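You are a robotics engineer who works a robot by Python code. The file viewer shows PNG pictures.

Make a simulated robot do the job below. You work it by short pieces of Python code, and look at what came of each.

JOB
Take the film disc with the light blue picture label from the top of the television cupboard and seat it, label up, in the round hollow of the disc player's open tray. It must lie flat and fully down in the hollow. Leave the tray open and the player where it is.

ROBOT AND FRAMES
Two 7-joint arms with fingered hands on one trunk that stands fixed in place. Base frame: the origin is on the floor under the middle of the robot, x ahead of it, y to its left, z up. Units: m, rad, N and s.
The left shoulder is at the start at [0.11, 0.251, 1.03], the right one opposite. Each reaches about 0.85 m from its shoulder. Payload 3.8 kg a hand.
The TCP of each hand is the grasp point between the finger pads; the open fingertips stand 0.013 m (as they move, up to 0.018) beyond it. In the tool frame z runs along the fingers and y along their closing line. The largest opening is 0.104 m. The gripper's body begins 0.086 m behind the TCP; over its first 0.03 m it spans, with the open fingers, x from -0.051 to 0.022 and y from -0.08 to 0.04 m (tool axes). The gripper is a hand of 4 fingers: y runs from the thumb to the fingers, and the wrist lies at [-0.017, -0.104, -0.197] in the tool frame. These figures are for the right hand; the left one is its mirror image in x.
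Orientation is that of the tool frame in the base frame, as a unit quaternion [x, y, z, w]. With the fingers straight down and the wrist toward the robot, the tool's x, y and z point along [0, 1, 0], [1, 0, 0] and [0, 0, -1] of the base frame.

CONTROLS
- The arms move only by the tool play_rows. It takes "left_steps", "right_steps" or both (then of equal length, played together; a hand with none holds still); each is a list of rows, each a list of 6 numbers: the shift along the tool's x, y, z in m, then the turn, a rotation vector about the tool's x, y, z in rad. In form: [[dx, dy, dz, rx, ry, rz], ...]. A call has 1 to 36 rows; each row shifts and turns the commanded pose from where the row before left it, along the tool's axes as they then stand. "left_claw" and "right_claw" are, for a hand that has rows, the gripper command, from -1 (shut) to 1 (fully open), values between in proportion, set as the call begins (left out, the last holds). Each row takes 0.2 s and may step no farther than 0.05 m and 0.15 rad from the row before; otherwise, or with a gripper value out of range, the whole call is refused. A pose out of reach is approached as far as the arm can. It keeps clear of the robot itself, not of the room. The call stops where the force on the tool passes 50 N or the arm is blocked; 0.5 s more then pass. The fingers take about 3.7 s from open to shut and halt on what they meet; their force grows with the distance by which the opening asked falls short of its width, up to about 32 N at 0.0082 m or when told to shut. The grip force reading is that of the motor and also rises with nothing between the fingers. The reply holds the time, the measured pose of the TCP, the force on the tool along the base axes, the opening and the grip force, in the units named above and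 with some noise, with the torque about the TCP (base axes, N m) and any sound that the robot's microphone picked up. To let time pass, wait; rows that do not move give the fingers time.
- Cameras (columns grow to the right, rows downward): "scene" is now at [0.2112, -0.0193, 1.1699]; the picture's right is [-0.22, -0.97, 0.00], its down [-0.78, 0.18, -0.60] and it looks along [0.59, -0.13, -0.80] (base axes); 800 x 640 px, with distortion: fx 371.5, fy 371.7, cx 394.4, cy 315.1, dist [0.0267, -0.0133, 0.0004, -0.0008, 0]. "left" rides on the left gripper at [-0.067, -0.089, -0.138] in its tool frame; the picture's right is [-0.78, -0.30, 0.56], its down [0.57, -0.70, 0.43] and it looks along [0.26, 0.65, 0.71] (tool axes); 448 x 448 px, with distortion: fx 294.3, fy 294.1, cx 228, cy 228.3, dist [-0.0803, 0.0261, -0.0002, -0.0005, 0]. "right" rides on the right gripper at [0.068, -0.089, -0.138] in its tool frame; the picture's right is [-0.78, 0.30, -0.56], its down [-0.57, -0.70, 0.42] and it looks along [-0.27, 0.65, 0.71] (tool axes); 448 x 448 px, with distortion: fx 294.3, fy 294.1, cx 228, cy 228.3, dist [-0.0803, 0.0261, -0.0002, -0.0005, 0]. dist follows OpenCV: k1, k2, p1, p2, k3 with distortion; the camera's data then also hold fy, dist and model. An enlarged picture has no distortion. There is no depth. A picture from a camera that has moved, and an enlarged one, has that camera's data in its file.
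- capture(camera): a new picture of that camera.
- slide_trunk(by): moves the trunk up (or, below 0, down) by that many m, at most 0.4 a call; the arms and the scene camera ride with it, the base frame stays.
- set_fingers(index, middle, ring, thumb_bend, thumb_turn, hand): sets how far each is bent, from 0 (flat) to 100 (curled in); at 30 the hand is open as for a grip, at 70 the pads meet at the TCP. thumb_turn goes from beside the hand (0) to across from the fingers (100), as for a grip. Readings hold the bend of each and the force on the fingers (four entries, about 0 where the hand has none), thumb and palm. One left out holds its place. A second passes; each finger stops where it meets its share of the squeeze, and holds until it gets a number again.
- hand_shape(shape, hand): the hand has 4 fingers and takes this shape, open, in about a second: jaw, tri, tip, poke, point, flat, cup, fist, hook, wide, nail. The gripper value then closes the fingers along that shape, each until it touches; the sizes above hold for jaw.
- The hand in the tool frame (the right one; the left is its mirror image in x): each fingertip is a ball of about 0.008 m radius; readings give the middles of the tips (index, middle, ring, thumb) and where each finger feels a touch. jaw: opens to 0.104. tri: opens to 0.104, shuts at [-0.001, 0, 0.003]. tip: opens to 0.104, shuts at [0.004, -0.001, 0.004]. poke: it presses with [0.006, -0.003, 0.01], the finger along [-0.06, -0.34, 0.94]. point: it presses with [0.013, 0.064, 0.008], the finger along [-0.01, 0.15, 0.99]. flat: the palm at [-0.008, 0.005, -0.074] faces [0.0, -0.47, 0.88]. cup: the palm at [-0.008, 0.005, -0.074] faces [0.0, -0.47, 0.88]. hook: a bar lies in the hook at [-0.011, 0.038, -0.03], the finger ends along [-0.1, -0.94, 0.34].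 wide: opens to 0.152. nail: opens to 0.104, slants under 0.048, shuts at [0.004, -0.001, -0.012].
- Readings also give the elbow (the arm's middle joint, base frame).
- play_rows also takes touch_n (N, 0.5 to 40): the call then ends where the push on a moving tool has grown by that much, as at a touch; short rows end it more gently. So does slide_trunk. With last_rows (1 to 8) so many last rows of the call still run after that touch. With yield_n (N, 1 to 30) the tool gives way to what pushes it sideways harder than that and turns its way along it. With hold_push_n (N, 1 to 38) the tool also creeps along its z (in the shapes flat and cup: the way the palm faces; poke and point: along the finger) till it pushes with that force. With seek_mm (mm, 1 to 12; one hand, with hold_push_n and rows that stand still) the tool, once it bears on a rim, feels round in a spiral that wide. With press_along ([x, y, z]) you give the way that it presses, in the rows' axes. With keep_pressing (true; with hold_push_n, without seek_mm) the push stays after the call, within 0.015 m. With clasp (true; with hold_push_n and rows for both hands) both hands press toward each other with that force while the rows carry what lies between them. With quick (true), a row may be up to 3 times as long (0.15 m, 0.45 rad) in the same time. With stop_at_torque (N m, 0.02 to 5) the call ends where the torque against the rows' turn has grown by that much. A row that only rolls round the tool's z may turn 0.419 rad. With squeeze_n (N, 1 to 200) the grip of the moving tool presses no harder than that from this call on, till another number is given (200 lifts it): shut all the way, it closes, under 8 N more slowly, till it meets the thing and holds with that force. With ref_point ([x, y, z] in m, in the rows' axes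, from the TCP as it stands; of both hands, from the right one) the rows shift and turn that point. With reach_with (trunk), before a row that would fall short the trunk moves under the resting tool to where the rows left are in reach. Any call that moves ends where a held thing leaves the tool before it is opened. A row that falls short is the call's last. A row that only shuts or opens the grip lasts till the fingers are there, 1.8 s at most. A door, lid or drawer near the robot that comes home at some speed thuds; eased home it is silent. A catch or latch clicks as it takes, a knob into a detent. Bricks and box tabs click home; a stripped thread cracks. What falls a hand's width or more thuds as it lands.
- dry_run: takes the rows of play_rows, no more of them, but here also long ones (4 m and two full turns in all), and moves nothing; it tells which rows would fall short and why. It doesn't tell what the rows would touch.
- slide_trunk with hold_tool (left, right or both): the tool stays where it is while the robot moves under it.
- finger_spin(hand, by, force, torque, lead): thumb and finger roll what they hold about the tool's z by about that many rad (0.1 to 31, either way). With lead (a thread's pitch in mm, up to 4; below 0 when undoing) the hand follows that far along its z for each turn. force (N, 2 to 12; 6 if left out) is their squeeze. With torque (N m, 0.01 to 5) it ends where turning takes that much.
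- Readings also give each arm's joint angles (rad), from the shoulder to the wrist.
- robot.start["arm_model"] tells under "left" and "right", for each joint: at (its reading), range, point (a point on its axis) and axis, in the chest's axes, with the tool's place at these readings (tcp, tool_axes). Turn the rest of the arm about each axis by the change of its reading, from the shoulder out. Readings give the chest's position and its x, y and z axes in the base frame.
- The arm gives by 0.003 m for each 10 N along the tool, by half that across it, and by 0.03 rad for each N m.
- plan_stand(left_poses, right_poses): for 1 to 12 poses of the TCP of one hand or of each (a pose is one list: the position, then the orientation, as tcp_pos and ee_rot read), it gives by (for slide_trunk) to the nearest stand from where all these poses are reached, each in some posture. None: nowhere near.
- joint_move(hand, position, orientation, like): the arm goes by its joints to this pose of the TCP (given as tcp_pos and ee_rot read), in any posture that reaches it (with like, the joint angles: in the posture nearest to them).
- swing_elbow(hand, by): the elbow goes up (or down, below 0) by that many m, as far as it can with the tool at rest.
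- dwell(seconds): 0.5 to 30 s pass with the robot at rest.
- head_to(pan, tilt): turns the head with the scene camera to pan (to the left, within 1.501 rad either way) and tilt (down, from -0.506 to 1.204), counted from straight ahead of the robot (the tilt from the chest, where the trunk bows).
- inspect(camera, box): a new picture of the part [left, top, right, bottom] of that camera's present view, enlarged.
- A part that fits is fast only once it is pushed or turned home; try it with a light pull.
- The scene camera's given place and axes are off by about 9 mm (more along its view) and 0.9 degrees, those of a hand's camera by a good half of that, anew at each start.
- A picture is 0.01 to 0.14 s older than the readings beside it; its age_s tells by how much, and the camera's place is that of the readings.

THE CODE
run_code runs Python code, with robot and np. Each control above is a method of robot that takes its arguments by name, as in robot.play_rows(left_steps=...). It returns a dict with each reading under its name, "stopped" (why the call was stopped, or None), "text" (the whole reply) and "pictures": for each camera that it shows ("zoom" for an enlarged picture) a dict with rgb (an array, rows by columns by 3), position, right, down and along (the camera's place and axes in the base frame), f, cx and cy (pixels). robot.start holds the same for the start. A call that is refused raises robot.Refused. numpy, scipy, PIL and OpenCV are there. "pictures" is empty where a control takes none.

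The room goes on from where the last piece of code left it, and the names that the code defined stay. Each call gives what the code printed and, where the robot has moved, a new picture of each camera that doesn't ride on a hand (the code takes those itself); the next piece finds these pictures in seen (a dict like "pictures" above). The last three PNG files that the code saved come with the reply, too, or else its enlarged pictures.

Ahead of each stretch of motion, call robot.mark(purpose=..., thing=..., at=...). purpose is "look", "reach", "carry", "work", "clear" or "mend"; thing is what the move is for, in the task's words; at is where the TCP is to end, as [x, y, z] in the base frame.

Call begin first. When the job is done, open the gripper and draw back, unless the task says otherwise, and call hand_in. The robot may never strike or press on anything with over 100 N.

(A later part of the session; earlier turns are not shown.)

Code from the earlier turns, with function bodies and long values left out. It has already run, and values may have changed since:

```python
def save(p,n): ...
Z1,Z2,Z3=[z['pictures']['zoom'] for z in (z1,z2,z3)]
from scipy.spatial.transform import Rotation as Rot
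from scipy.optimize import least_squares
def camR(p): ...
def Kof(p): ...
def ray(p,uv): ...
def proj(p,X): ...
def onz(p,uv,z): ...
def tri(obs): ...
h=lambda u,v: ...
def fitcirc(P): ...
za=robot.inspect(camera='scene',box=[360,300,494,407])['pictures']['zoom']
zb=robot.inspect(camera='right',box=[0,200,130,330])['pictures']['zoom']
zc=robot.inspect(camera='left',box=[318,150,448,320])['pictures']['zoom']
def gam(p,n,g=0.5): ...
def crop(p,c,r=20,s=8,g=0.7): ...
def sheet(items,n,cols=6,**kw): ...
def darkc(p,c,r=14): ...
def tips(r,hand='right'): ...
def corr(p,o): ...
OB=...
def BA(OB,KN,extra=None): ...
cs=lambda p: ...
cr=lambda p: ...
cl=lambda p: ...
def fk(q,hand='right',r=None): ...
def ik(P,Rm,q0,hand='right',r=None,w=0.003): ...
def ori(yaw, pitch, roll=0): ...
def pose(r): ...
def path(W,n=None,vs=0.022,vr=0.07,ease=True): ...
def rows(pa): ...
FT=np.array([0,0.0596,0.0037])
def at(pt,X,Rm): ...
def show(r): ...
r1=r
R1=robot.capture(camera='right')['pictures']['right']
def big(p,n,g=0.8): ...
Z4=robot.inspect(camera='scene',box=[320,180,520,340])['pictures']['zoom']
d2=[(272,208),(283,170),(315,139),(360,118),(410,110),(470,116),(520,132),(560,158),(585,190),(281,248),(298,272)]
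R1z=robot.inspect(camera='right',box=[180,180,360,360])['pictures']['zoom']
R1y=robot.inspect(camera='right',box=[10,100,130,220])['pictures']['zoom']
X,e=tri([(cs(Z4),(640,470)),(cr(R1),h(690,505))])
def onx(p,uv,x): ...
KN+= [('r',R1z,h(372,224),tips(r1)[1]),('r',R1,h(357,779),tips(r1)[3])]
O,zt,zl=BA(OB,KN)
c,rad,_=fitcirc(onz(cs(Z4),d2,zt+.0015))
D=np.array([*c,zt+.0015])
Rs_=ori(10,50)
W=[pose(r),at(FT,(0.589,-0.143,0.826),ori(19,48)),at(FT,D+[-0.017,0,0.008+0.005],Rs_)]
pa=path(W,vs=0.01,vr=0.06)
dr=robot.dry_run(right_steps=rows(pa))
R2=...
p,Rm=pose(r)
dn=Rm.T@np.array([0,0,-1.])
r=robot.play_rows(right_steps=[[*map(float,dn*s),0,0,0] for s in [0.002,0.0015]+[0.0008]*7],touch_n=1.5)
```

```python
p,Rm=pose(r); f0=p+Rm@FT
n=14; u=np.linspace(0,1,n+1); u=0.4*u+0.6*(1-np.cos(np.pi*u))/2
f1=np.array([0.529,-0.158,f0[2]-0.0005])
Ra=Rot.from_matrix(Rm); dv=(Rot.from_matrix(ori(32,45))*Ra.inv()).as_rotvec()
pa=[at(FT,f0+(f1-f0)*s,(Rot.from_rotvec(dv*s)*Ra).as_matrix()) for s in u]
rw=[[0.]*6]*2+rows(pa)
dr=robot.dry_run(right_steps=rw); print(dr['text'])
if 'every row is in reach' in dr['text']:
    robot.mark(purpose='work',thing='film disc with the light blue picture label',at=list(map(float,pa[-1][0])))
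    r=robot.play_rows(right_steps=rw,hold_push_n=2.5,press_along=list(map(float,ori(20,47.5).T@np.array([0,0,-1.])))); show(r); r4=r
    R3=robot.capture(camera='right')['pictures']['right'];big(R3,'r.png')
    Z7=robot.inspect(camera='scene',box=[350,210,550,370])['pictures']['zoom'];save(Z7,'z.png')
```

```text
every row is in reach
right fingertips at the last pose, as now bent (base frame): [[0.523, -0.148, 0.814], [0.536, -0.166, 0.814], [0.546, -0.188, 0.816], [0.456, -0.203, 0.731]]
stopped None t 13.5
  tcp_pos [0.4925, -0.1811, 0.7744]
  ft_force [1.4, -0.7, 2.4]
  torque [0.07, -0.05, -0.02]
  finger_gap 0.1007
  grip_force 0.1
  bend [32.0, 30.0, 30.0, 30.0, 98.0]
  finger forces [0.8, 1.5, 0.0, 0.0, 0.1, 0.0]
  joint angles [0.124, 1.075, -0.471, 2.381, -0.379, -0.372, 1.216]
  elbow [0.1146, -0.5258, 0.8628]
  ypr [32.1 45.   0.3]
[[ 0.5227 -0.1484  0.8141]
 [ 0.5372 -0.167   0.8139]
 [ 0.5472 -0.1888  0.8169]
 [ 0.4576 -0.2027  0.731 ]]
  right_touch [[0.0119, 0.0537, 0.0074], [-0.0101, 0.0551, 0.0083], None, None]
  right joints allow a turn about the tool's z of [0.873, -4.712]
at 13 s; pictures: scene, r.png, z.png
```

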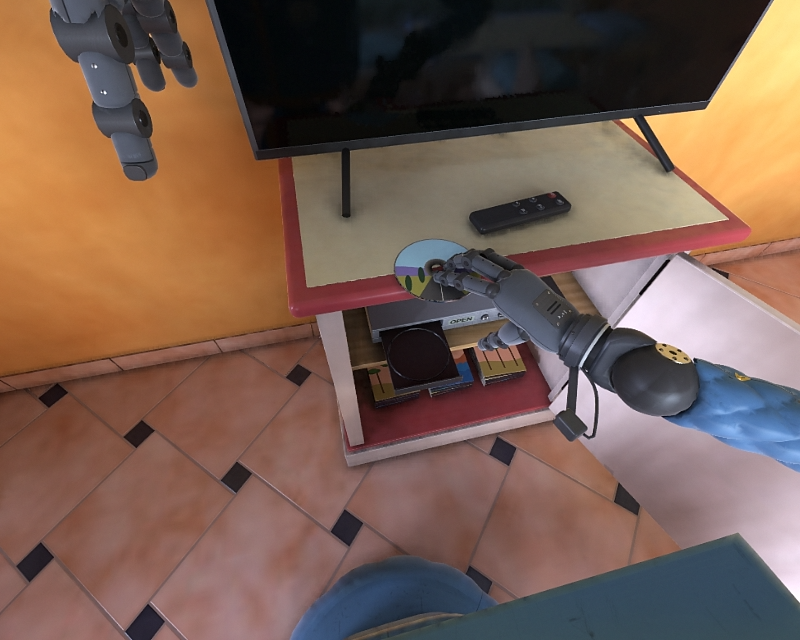

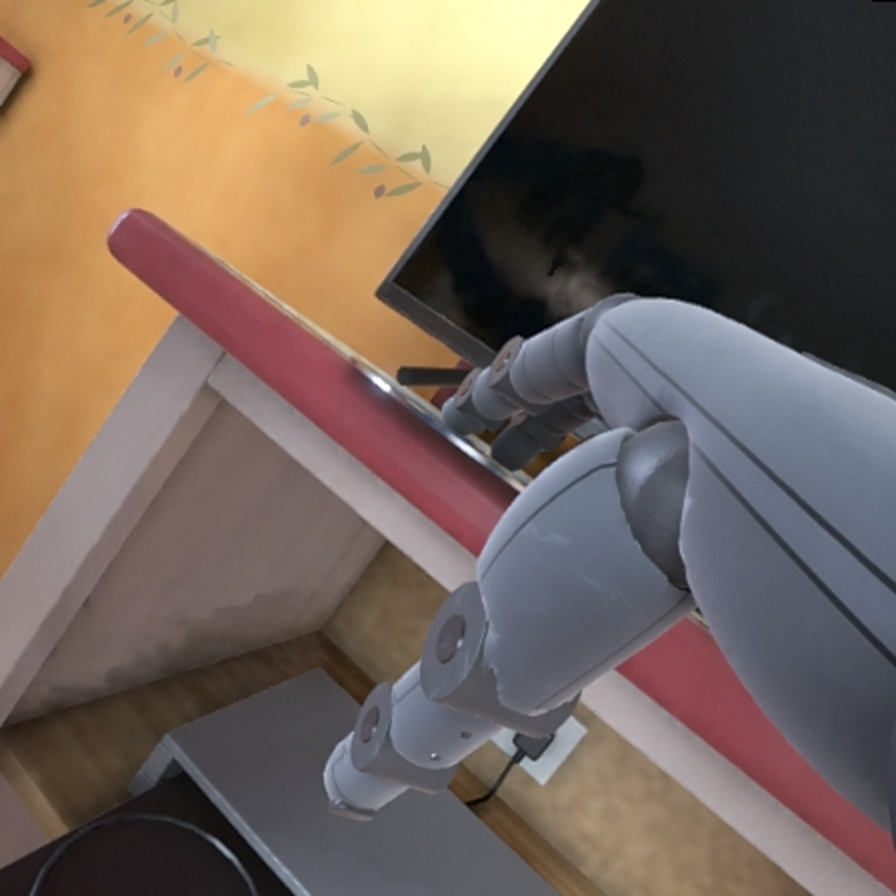

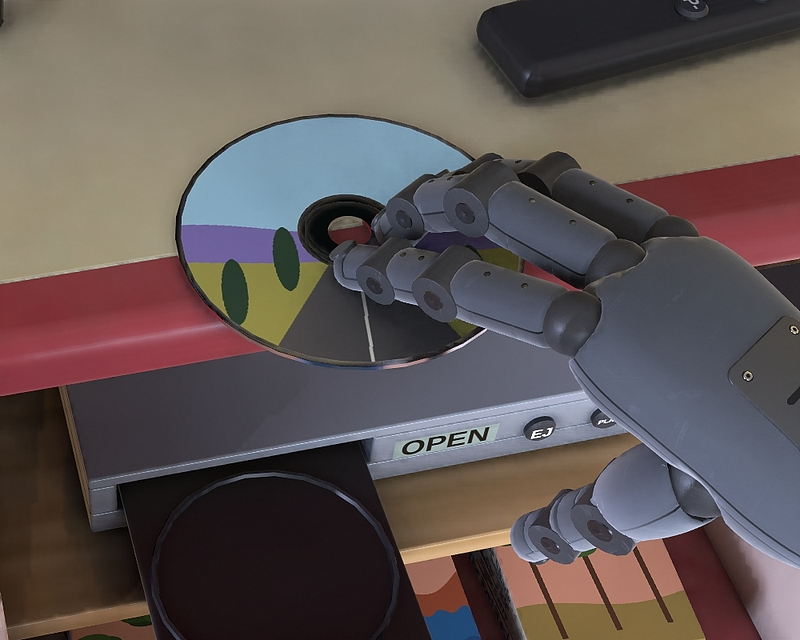

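```python
d3=[(175,228),(190,180),(228,142),(280,121),(335,114),(400,123),(450,143),(186,275),(225,323),(290,356),(360,365),(430,356),(480,331)]
c,rad,e=fitcirc(onz(cs(Z7),d3,0.807));print(c,rad,e,onz(cs(Z7),(349,231),0.807))
p,Rm=pose(r); f0=p+Rm@FT
Rp=ori(28,-2); PIN=np.array([0,-0.0005,0.003])
G=np.array([c[0]-0.0455,c[1]-0.002,0.806])
w1=at(FT,f0+[-0.003,0,0.016],ori(32,41))
pa1=path([(p,Rm),w1],n=3,ease=False)
pa2=path([w1,(np.array([0.489,-0.168,0.802]),ori(30,17)),at(PIN,G,Rp)],n=14)
print(G,pa2[-1][0])
for i,(pp,RR) in enumerate(pa2):
    y=max(0.06-0.014*(i*0.2+0.25),0.022)
    print((pp+RR@[0,y,0.008]).round(3),(pp+RR@[0,-y,0.008]).round(3))
print(robot.dry_run(right_steps=rows(pa1)+rows(pa2))['text'])
```

```text
[ 0.5481 -0.1532] 0.06022197800391682 0.0002590809178618955 [ 0.5481 -0.1534  0.807 ]
[ 0.5026 -0.1552  0.806 ] [ 0.4999 -0.1566  0.8064]
[ 0.529 -0.157  0.825] [ 0.466 -0.196  0.739]
[ 0.526 -0.158  0.825] [ 0.468 -0.194  0.742]
[ 0.523 -0.159  0.826] [ 0.47  -0.191  0.745]
[ 0.519 -0.159  0.827] [ 0.472 -0.188  0.748]
[ 0.516 -0.16   0.829] [ 0.475 -0.184  0.752]
[ 0.512 -0.16   0.831] [ 0.478 -0.18   0.756]
[ 0.509 -0.16   0.832] [ 0.482 -0.176  0.76 ]
[ 0.506 -0.159  0.833] [ 0.485 -0.172  0.764]
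[ 0.504 -0.159  0.833] [ 0.488 -0.168  0.768]
[ 0.502 -0.158  0.833] [ 0.492 -0.164  0.772]
[ 0.503 -0.157  0.832] [ 0.496 -0.161  0.776]
[ 0.503 -0.156  0.831] [ 0.5   -0.158  0.779]
[ 0.504 -0.155  0.829] [ 0.503 -0.155  0.783]
[ 0.506 -0.154  0.828] [ 0.506 -0.154  0.784]
[ 0.506 -0.153  0.829] [ 0.508 -0.153  0.785]
every row is in reach
right fingertips at the last pose, as now bent (base frame): [[0.494, -0.146, 0.865], [0.506, -0.165, 0.866], [0.514, -0.188, 0.866], [0.502, -0.155, 0.746]]
at 13 s; pictures: scene
```

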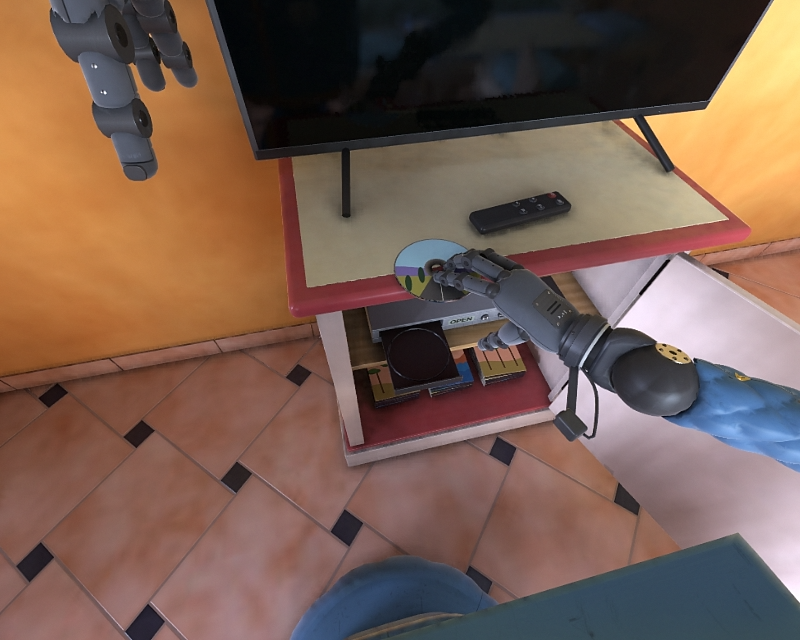

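```python
G=np.array([c[0]-0.0465,c[1]-0.002,0.806])
w1=at(FT,f0+[-0.003,0,0.019],ori(32,40))
pa1=path([(p,Rm),w1],n=3,ease=False)
pa2=path([w1,(np.array([0.489,-0.168,0.804]),ori(30,17)),at(PIN,G,Rp)],n=14)
robot.mark(purpose='reach',thing='film disc with the light blue picture label',at=list(map(float,pa2[-1][0])))
r=robot.play_rows(right_steps=rows(pa1))
if r['stopped'] is None:
    r=robot.play_rows(right_steps=rows(pa2),right_claw=-0.48)
show(r); r5=r; print(pa2[-1][0], r['right_fingertips'])
R4=robot.capture(camera='right')['pictures']['right'];big(R4,'r.png')
Z8=robot.inspect(camera='scene',box=[350,210,550,370])['pictures']['zoom'];save(Z8,'z.png')
```

```text
stopped None t 18.9
  tcp_pos [0.4994, -0.1563, 0.8048]
  ft_force [-0.4, 0.2, -0.4]
  torque [0.01, 0.04, -0.02]
  finger_gap 0.0268
  grip_force 0.1
  bend [60.0, 59.0, 60.0, 59.0, 100.0]
  finger forces [0.0, 0.1, 0.1, 0.1, 0.1, 0.1]
  joint angles [-0.079, 0.065, -0.014, 1.929, -0.456, 0.768, 0.679]
  elbow [0.0349, -0.2735, 0.7169]
  ypr [27.8 -1.8 -0. ]
[[ 0.4981 -0.1466  0.8256]
 [ 0.5074 -0.1638  0.8269]
 [ 0.5135 -0.1829  0.8255]
 [ 0.5032 -0.1552  0.7831]]
  right joints allow a turn about the tool's z of [0.349, -2.793]
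[ 0.4989 -0.1566  0.8064] [[0.0092, 0.0207, 0.004], [-0.0104, 0.022, 0.0043], [-0.0301, 0.0207, 0.0007], [-0.0008, -0.0218, 0.0032]]
at 19 s; pictures: scene, r.png, z.png
```

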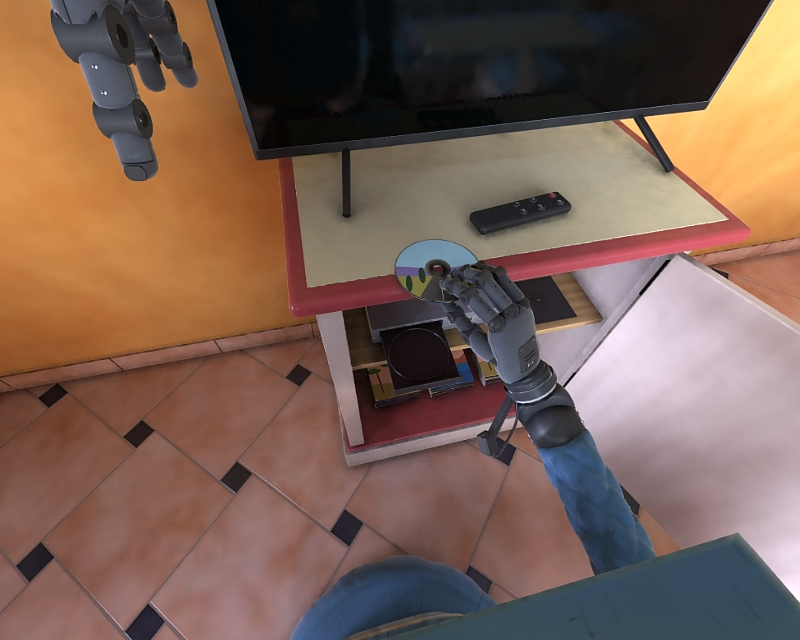

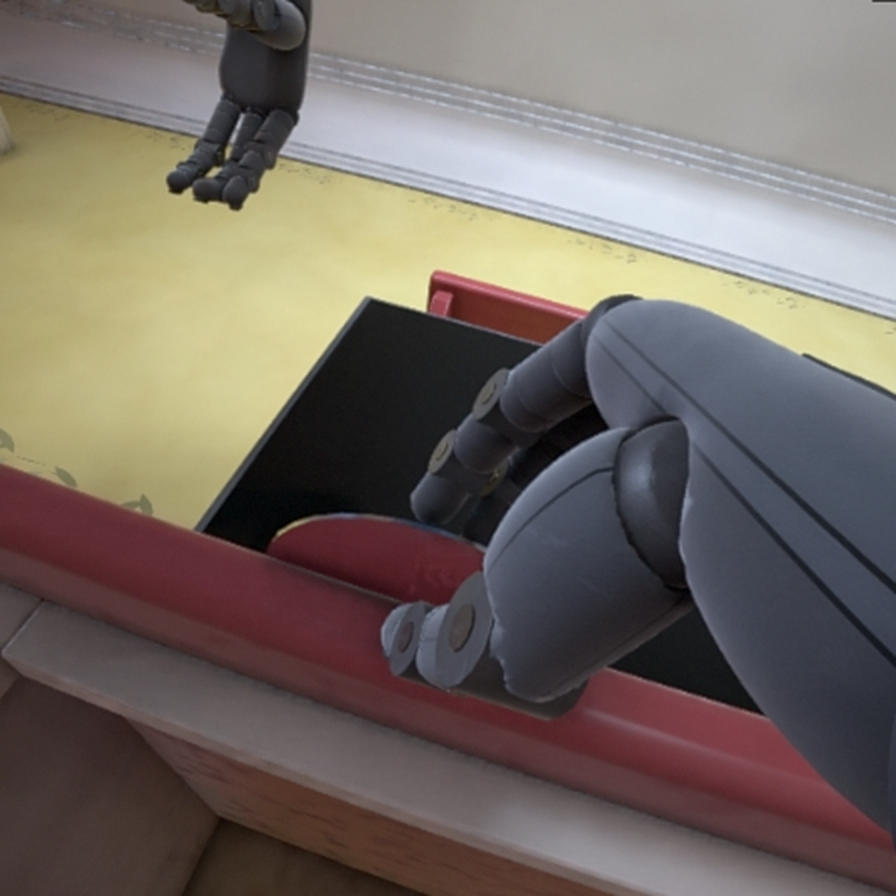

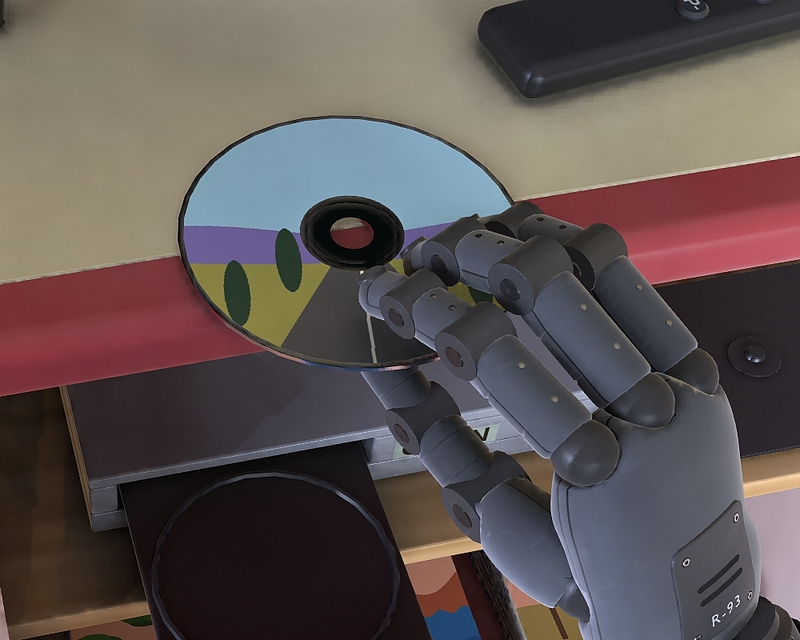

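```python
def discfit(obs,x0,rad=0.06,prior=None):
    # obs: list of (pic, uvs); x0: cx,cy,cz,tilt about x, tilt about y
    def f(x):
        nrm=Rot.from_rotvec([x[3],x[4],0]).apply([0,0,1.]);out=[]
        a=np.linspace(0,2*np.pi,721);Rr=Rot.from_rotvec([x[3],x[4],0])
        C=x[:3]+Rr.apply(np.c_[np.cos(a),np.sin(a),0*a]*rad)
        for pc,uv in obs:
            U=proj(pc,C);A=U[:-1];B=U[1:]
            for q in np.array(uv,float):
                i=np.argmin(np.linalg.norm((A+B)/2-q,axis=1));t=B[i]-A[i];t/=np.linalg.norm(t)
                out.append((t[0]*(q-A[i])[1]-t[1]*(q-A[i])[0])/pc['f']*np.linalg.norm(x[:3]-pc['position'])/0.0004)
        if prior is not None: out+=list((x-x0)/prior)
        return np.array(out)
    s=least_squares(f,np.array(x0,float),x_scale=[.01,.01,.01,.1,.1],diff_step=None)
    return s.x,np.std(s.fun)
d4=[(179,230),(193,183),(230,144),(282,123),(337,116),(402,125),(452,145),(500,186),(189,277),(228,325),(293,358),(362,367),(425,359)]
print(discfit([(cs(Z8),d4),(cr(R4),[h(280,533),h(305,520),h(345,515),h(400,521),h(450,534)])],[.548,-.153,.807,0,0],prior=np.array([.01,.01,.002,.03,.05])))
p,Rm=pose(r)
robot.mark(purpose='reach',thing='film disc with the light blue picture label',at=list(map(float,p)))
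r=robot.play_rows(right_steps=[[0.]*6],right_claw=-1,squeeze_n=10)
show(r); r6=r; print(r['right_fingertips'])
R5=robot.capture(camera='right')['pictures']['right'];big(R5,'r.png')
Z9=robot.inspect(camera='scene',box=[350,210,550,370])['pictures']['zoom'];save(Z9,'z.png')
```

```text
(array([ 0.5459, -0.1531,  0.8084,  0.0048,  0.0022]), np.float64(0.7476330585969713))
stopped None t 20.4
  tcp_pos [0.499, -0.1574, 0.8069]
  ft_force [0.4, 0.4, 1.4]
  torque [-0.04, -0.03, -0.05]
  finger_gap 0.0002
  grip_force 10.1
  bend [71.0, 70.0, 70.0, 69.0, 100.0]
  finger forces [4.0, 0.9, 2.4, 0.0, 5.2, 0.0]
  joint angles [-0.079, 0.065, -0.014, 1.93, -0.456, 0.768, 0.679]
  elbow [0.0349, -0.2735, 0.7169]
  ypr [27.9 -2.  -0.1]
[[ 0.4991 -0.1498  0.8117]
 [ 0.5083 -0.1659  0.8134]
 [ 0.5133 -0.1836  0.8131]
 [ 0.5011 -0.1565  0.7985]]
  left_mean force [0.05, -0.03, 0.01]
  right_mean force [-0.14, -0.11, 0.68]
  right_touch [[0.0076, -0.0009, 0.0033], [-0.0122, -0.0008, 0.0042], [-0.03, -0.0004, 0.0017], [0.0003, -0.0025, 0.0021]]
  right joints allow a turn about the tool's z of [0.349, -2.793]
[[0.0067, 0.0047, 0.0038], [-0.0119, 0.0063, 0.0045], [-0.0299, 0.0061, 0.0006], [-0.0002, -0.0085, 0.002]]
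at 20 s; pictures: scene, r.png, z.png
```

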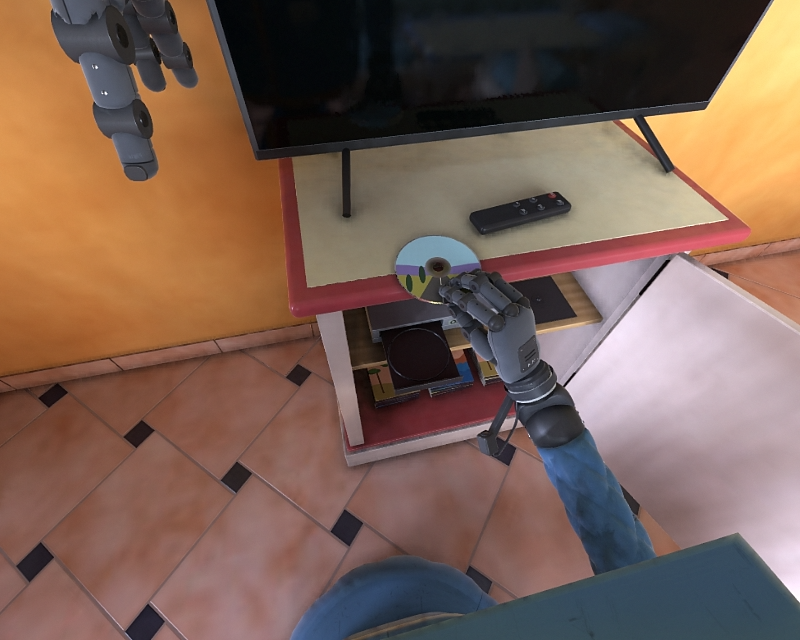

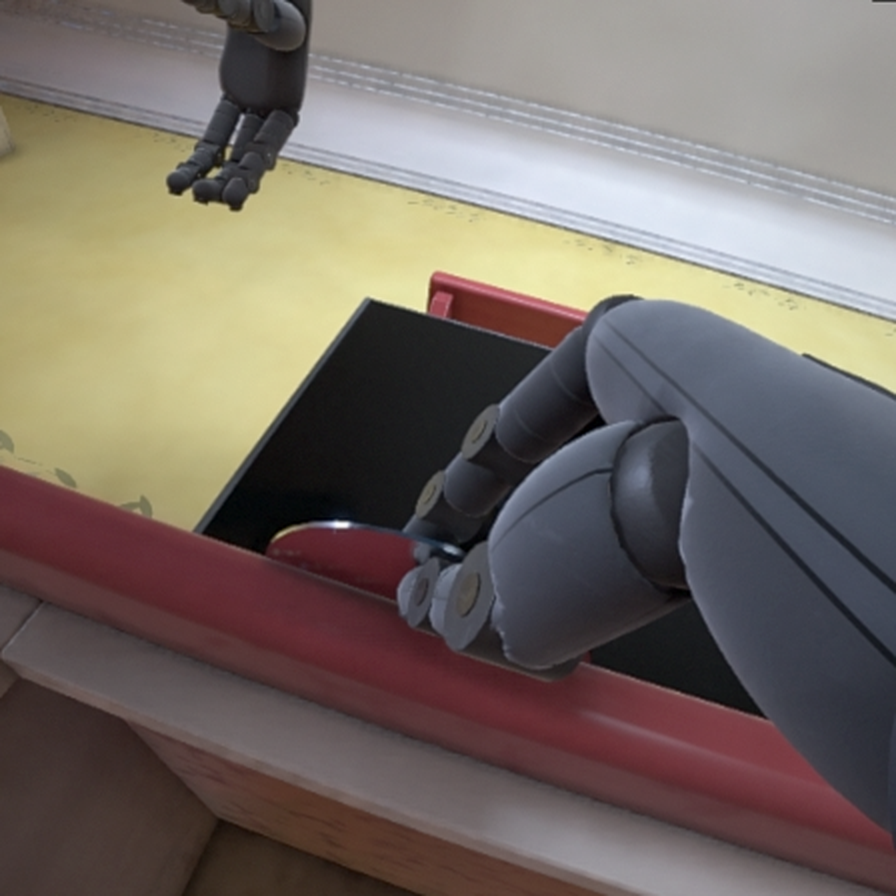

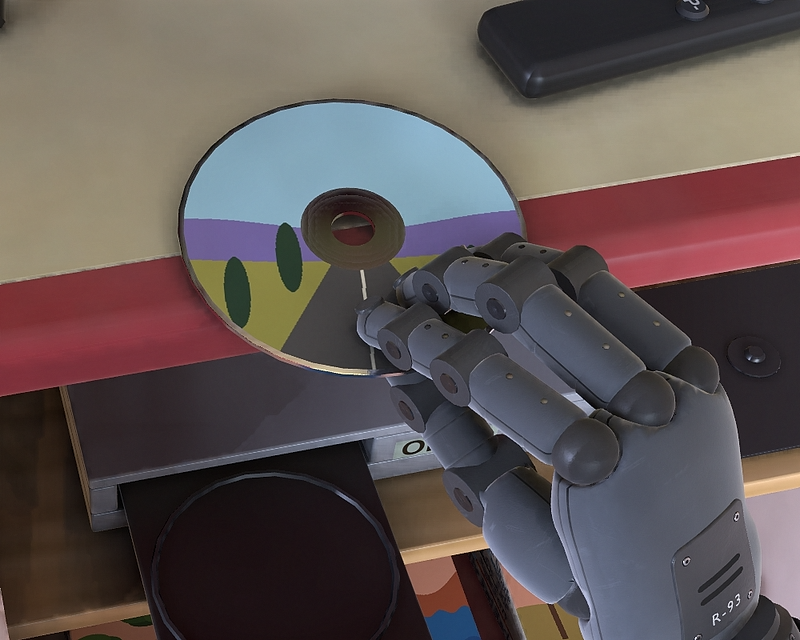

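```python
p,Rm=pose(r)
pa=path([(p,Rm),(p+[-0.008,0,0.018],Rm)],n=4)
robot.mark(purpose='carry',thing='film disc with the light blue picture label',at=[0.497,-0.16,0.524])
r=robot.play_rows(right_steps=rows(pa)); show(r); r7=r; print(r['right_fingertips'])
R6=robot.capture(camera='right')['pictures']['right'];big(R6,'r.png')
Z10=robot.inspect(camera='scene',box=[350,210,550,370])['pictures']['zoom'];save(Z10,'z.png')
```

```text
stopped None t 21.7
  tcp_pos [0.4899, -0.1559, 0.8232]
  ft_force [0.3, -0.1, 0.0]
  torque [0.0, 0.02, -0.04]
  finger_gap 0.0001
  grip_force 9.9
  bend [71.0, 71.0, 71.0, 69.0, 100.0]
  finger forces [6.0, 1.4, 1.0, 0.1, 8.5, 0.0]
  joint angles [-0.108, 0.152, -0.073, 2.012, -0.328, 0.684, 0.583]
  elbow [0.0297, -0.2961, 0.7201]
  ypr [27.8 -2.  -0. ]
[[ 0.4899 -0.1482  0.8288]
 [ 0.4979 -0.164   0.8283]
 [ 0.5038 -0.1827  0.8278]
 [ 0.492  -0.155   0.8148]]
  right_touch [[0.0072, -0.0007, 0.0028], [-0.0109, -0.0013, 0.003], [-0.0298, -0.0022, -0.0003], [0.0, -0.0031, 0.0027]]
  right joints allow a turn about the tool's z of [0.524, -2.618]
[[0.0068, 0.0055, 0.0038], [-0.0109, 0.005, 0.0035], [-0.0302, 0.0046, 0.0], [-0.0002, -0.0085, 0.002]]
at 22 s; pictures: scene, r.png, z.png
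```

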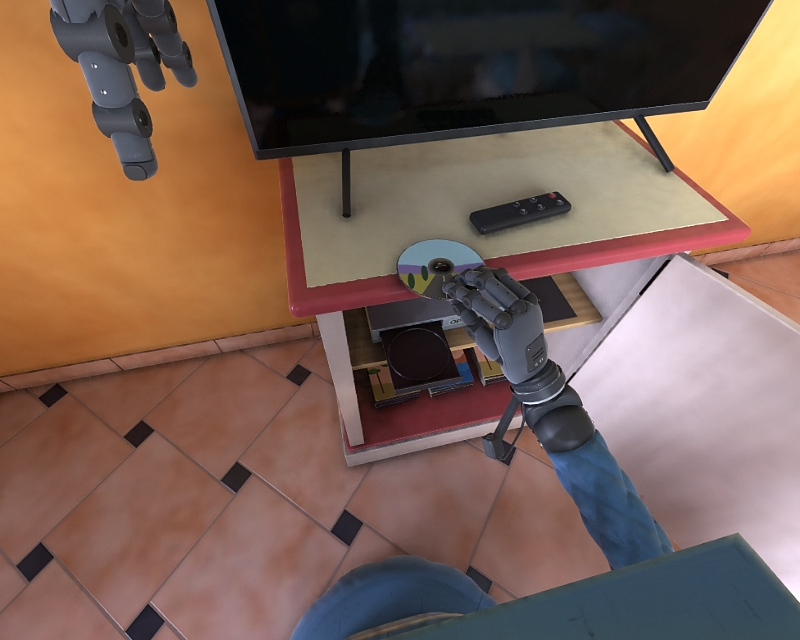

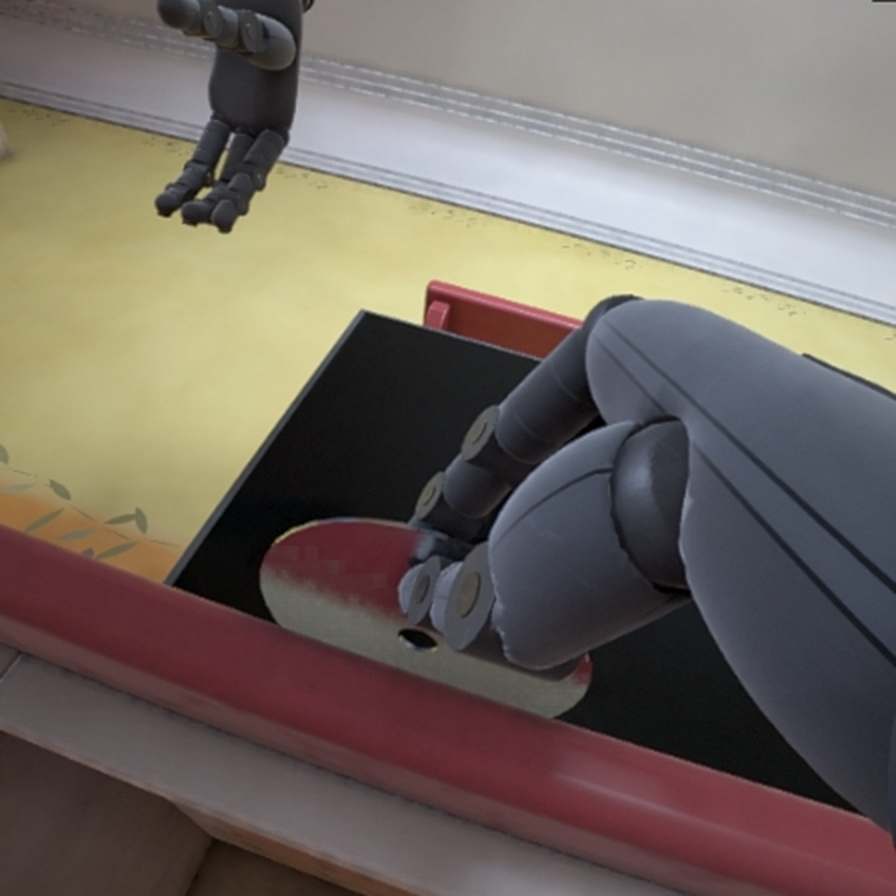

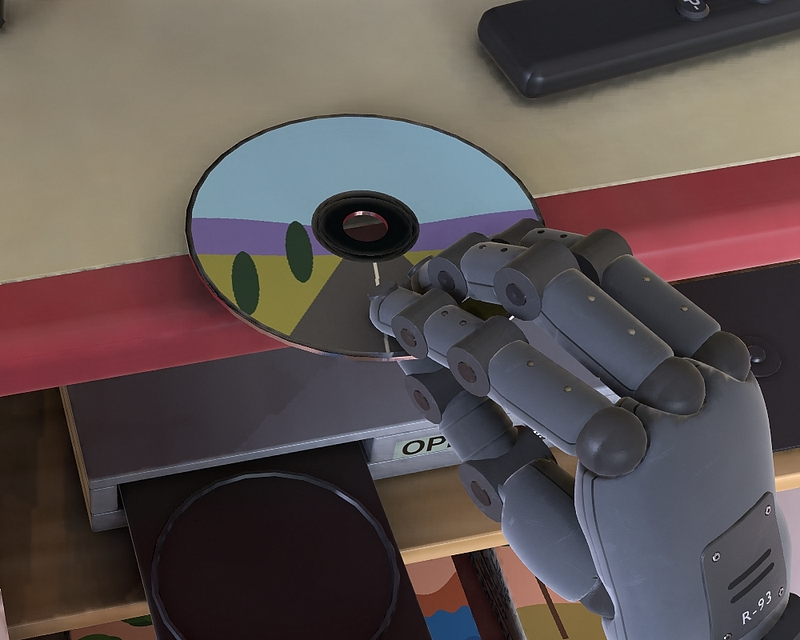

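```python
d5=[(186,228),(200,183),(238,143),(292,120),(348,114),(415,122),(470,143),(520,183),(542,218),(197,272),(238,316),(305,349),(375,360)]
e5=[h(*a) for a in [(260,572),(272,543),(305,522),(350,517),(400,522),(272,615),(593,672),(585,698),(565,713)]]
x,e=discfit([(cs(Z10),d5),(cr(R6),e5)],[.54,-.153,.82,0,0]);print(x,e, tri([(cs(Z10),(365,226)),(cr(R6),h(419,639))]))
p,Rm=pose(r)
Dt=Rm.T@(x[:3]-p); Nt=Rm.T@Rot.from_rotvec([x[3],x[4],0]).apply([0,0,1.]); print(Dt,Nt)
W=[(p,Rm),(np.array([0.43,-0.16,0.832]),ori(30,-2)),(np.array([0.385,-0.165,0.805]),ori(32,-1)),(np.array([0.383,-0.165,0.765]),ori(32,0)),(np.array([0.41,-0.163,0.70]),ori(30,0))]
pa=path(W,vs=0.02); q=np.array(r['right_joint angles'])
for pp,RR in pa:
    q,e=ik(pp,RR,q); pts=fk(q)[2]; print(pp.round(3),(pp+RR@Dt+[0.06,0,-.005]).round(3),q.round(2),pts[3].round(2),pts[5].round(2))
print(robot.dry_run(right_steps=rows(pa))['text'])
Q=lambda P,Rm:[*map(float,P),*map(float,Rot.from_matrix(Rm).as_quat())]
print(robot.plan_stand(right_poses=[Q((.497,-.16,.524),ori(28,2)),Q((.48,-.17,.50),ori(28,10)),Q(*at(FT,(.54,-.155,.53),ori(25,42))),Q(*at(FT,(.58,-.155,.52),ori(25,45)))])['text'])
```

```text
[ 0.5339 -0.1539  0.8221  0.0255  0.0552] 1.9752653362967882 (array([ 0.5353, -0.1541,  0.8225]), [0.0008, 0.0008])
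[-0.0188 -0.0025  0.0398] [-0.0486  0.9962  0.0717]
[ 0.49  -0.156  0.823] [ 0.594 -0.154  0.817] [-0.1   0.15 -0.07  2.   -0.33  0.69  0.58] [ 0.03 -0.3   0.72] [ 0.33 -0.26  0.71]
[ 0.482 -0.156  0.826] [ 0.586 -0.154  0.82 ] [-0.12  0.15 -0.07  2.02 -0.33  0.69  0.58] [ 0.02 -0.3   0.72] [ 0.32 -0.26  0.71]
[ 0.471 -0.157  0.829] [ 0.575 -0.154  0.823] [-0.16  0.16 -0.07  2.06 -0.33  0.69  0.59] [ 0.01 -0.3   0.73] [ 0.31 -0.26  0.72]
[ 0.457 -0.158  0.831] [ 0.561 -0.155  0.825] [-0.2   0.17 -0.06  2.09 -0.32  0.7   0.59] [-0.   -0.3   0.73] [ 0.3  -0.27  0.72]
[ 0.44  -0.159  0.832] [ 0.544 -0.156  0.826] [-0.25  0.18 -0.05  2.12 -0.32  0.72  0.59] [-0.02 -0.31  0.74] [ 0.28 -0.27  0.72]
[ 0.422 -0.161  0.831] [ 0.525 -0.157  0.825] [-0.31  0.19 -0.04  2.15 -0.31  0.76  0.59] [-0.03 -0.31  0.75] [ 0.26 -0.27  0.72]
[ 0.399 -0.163  0.821] [ 0.503 -0.159  0.815] [-0.38  0.2  -0.03  2.15 -0.3   0.82  0.58] [-0.05 -0.31  0.76] [ 0.24 -0.28  0.71]
[ 0.385 -0.165  0.806] [ 0.489 -0.16   0.799] [-0.42  0.2  -0.02  2.12 -0.3   0.88  0.57] [-0.06 -0.31  0.76] [ 0.23 -0.28  0.7 ]
[ 0.384 -0.165  0.786] [ 0.487 -0.16   0.779] [-0.41  0.19 -0.03  2.06 -0.3   0.93  0.55] [-0.06 -0.31  0.76] [ 0.23 -0.28  0.68]
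[ 0.383 -0.165  0.764] [ 0.487 -0.16   0.756] [-0.4   0.19 -0.03  1.98 -0.3   0.98  0.54] [-0.06 -0.31  0.76] [ 0.23 -0.28  0.66]
[ 0.386 -0.165  0.745] [ 0.49  -0.16   0.738] [-0.37  0.17 -0.04  1.9  -0.3   1.03  0.52] [-0.05 -0.31  0.75] [ 0.23 -0.28  0.64]
[ 0.392 -0.164  0.729] [ 0.496 -0.16   0.722] [-0.34  0.16 -0.04  1.83 -0.3   1.06  0.5 ] [-0.04 -0.3   0.75] [ 0.23 -0.28  0.62]
[ 0.399 -0.164  0.716] [ 0.503 -0.16   0.709] [-0.3   0.15 -0.05  1.77 -0.3   1.09  0.49] [-0.03 -0.3   0.74] [ 0.24 -0.28  0.61]
[ 0.405 -0.163  0.707] [ 0.509 -0.159  0.699] [-0.27  0.14 -0.05  1.72 -0.3   1.11  0.48] [-0.02 -0.29  0.74] [ 0.24 -0.28  0.6 ]
[ 0.41  -0.163  0.7  ] [ 0.514 -0.159  0.693] [-0.25  0.13 -0.05  1.69 -0.3   1.12  0.47] [-0.02 -0.29  0.73] [ 0.25 -0.28  0.6 ]
every row is in reach
right fingertips at the last pose, as now bent (base frame): [[0.41, -0.156, 0.706], [0.418, -0.172, 0.706], [0.425, -0.19, 0.706], [0.412, -0.163, 0.692]]
by: -0.1
at 22 s; pictures: scene
```

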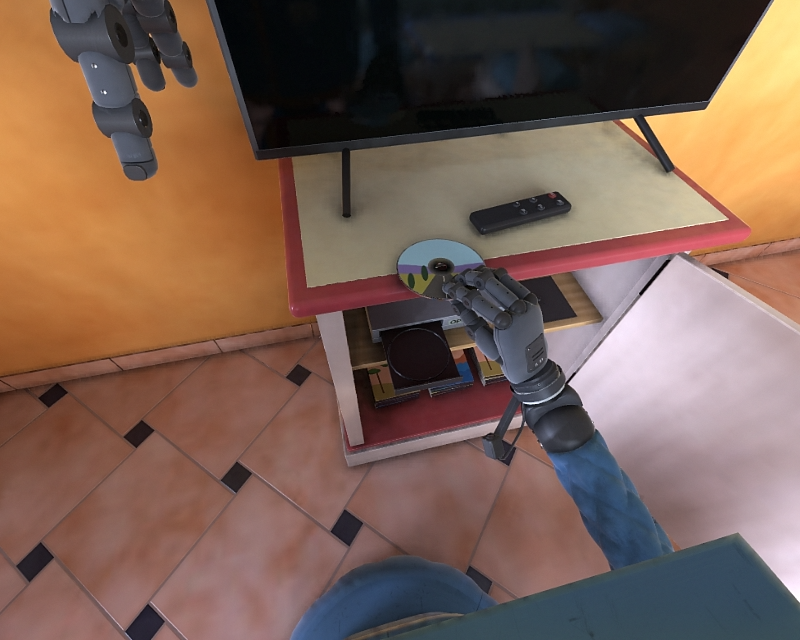

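```python
robot.mark(purpose='carry',thing='film disc with the light blue picture label',at=[0.497,-0.16,0.524])
r=robot.play_rows(right_steps=rows(pa)); show(r)
if r['stopped'] is None and r['right_finger forces'][4]>4:
    r=robot.slide_trunk(by=-0.1); show(r)
print(r['left_tcp_pos'],r['chest position'],r['chest axes'],r['head pan, tilt']); r8=r
R7=robot.capture(camera='right')['pictures']['right'];big(R7,'r.png')
L7=robot.capture(camera='left')['pictures']['left'];big(L7,'l.png')
```

```text
stopped None t 24.9
  tcp_pos [0.4115, -0.1633, 0.7025]
  ft_force [0.0, 0.6, 0.1]
  torque [-0.03, -0.05, 0.0]
  finger_gap 0.0001
  grip_force 9.8
  bend [71.0, 71.0, 71.0, 69.0, 100.0]
  finger forces [6.7, 0.8, 1.1, 0.0, 8.7, 0.0]
  joint angles [-0.246, 0.216, -0.127, 1.693, -0.188, 1.1, 0.38]
  elbow [-0.012, -0.3174, 0.7396]
  ypr [30.3 -0.2 -0.1]
[[ 0.4109 -0.1551  0.7065]
 [ 0.4204 -0.1707  0.7077]
 [ 0.4284 -0.1893  0.7068]
 [ 0.4134 -0.1625  0.694 ]]
  right_touch [[0.0071, -0.0014, 0.004], [-0.0118, -0.001, 0.0022], [-0.0296, -0.002, -0.0001], [0.0, -0.0031, 0.0027]]
  right joints allow a turn about the tool's z of [1.396, -3.142]
stopped None t 26.7
  tcp_pos [0.41, -0.1648, 0.602]
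  ft_force [0.1, -0.2, -0.3]
  torque [0.0, 0.02, 0.03]
  finger_gap 0.0001
  grip_force 9.6
  bend [71.0, 71.0, 71.0, 69.0, 100.0]
  finger forces [6.6, 1.0, 1.2, 0.0, 8.8, 0.0]
  joint angles [-0.237, 0.318, -0.209, 1.772, -0.065, 1.133, 0.237]
  elbow [0.0042, -0.3473, 0.6579]
  ypr [30.3  0.   0. ]
[[ 0.4094 -0.1566  0.606 ]
 [ 0.4189 -0.1722  0.6072]
 [ 0.4269 -0.1908  0.6062]
 [ 0.4118 -0.164   0.5935]]
  right_touch [[0.0066, -0.0005, 0.0032], [-0.0107, -0.0012, 0.003], [-0.0296, -0.0018, 0.0001], [-0.0002, -0.0031, 0.0028]]
[0.4828, 0.0799, 0.9639] [0.141, -0.0012, 0.9329] [[0.9311, 0.0001, -0.3649], [0.0, 1.0, 0.0002], [0.3649, -0.0002, 0.9311]] [-0.223, 0.918]
at 27 s; pictures: scene, r.png, l.png
```

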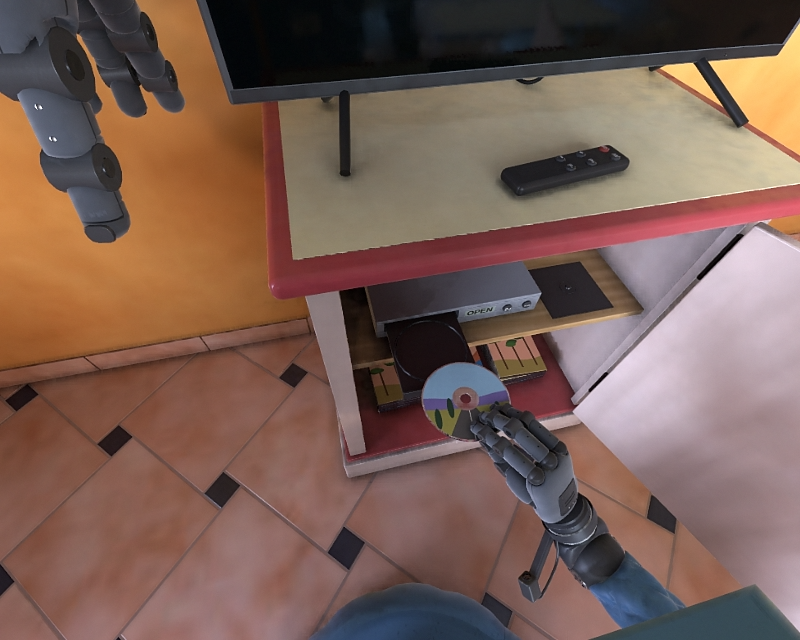

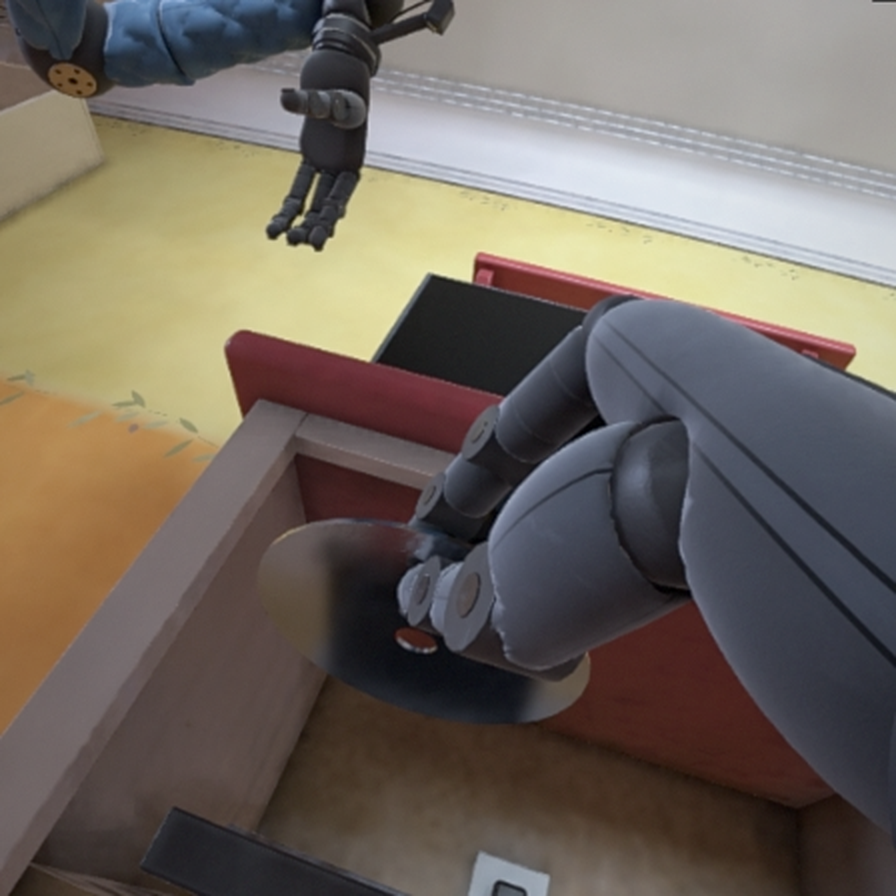

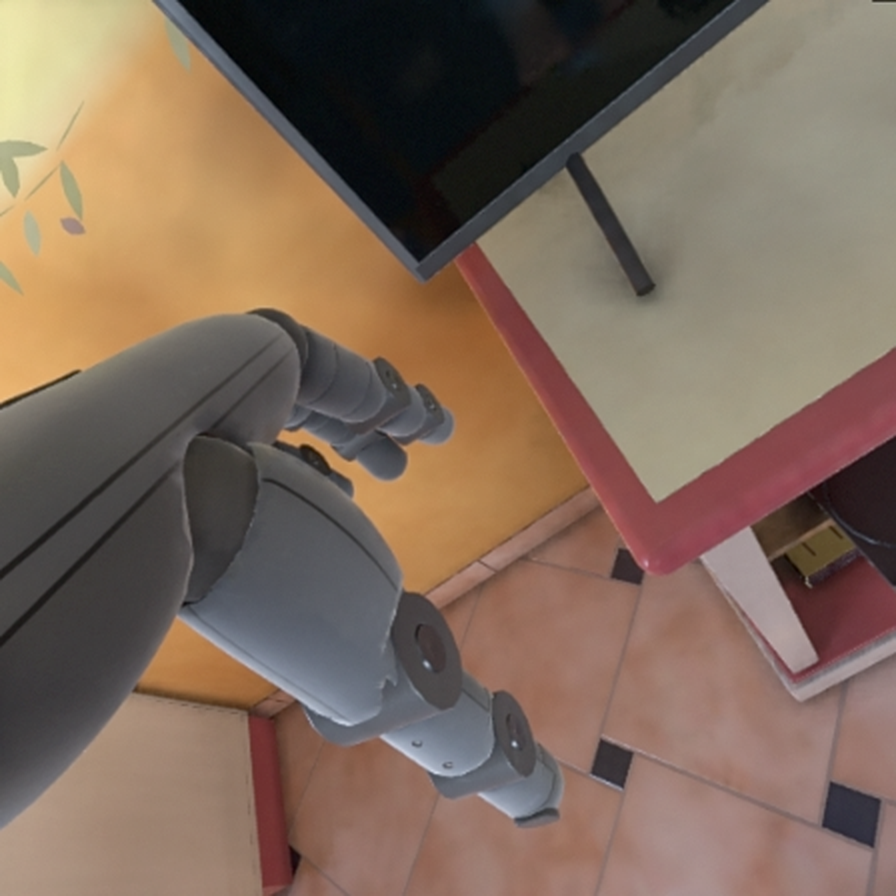

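```python
S8=robot.capture(camera='scene')['pictures']['scene']
Z11=robot.inspect(camera='scene',box=[350,300,540,452])['pictures']['zoom'];gam(Z11,'z.png',0.6)
R7z=robot.inspect(camera='right',box=[60,358,150,448])['pictures']['zoom'];big(R7z,'r.png',0.6)
sheet([('matL',S8,(293,259)),('t1',S8,(293,375)),('t3',S8,(347,542)),('ringR3',R3,h(120,818)),('ringR2',R2,h(60,848)),('plc',R3,h(165,737))],'s.png',cols=3,r=30,s=5,g=0.5)
print(S8['position'],R7['position'])
```

```text
[ 0.2688 -0.0185  1.0638] [ 0.256  -0.1746  0.5122]
at 27 s; pictures: z.png, r.png, s.png
```

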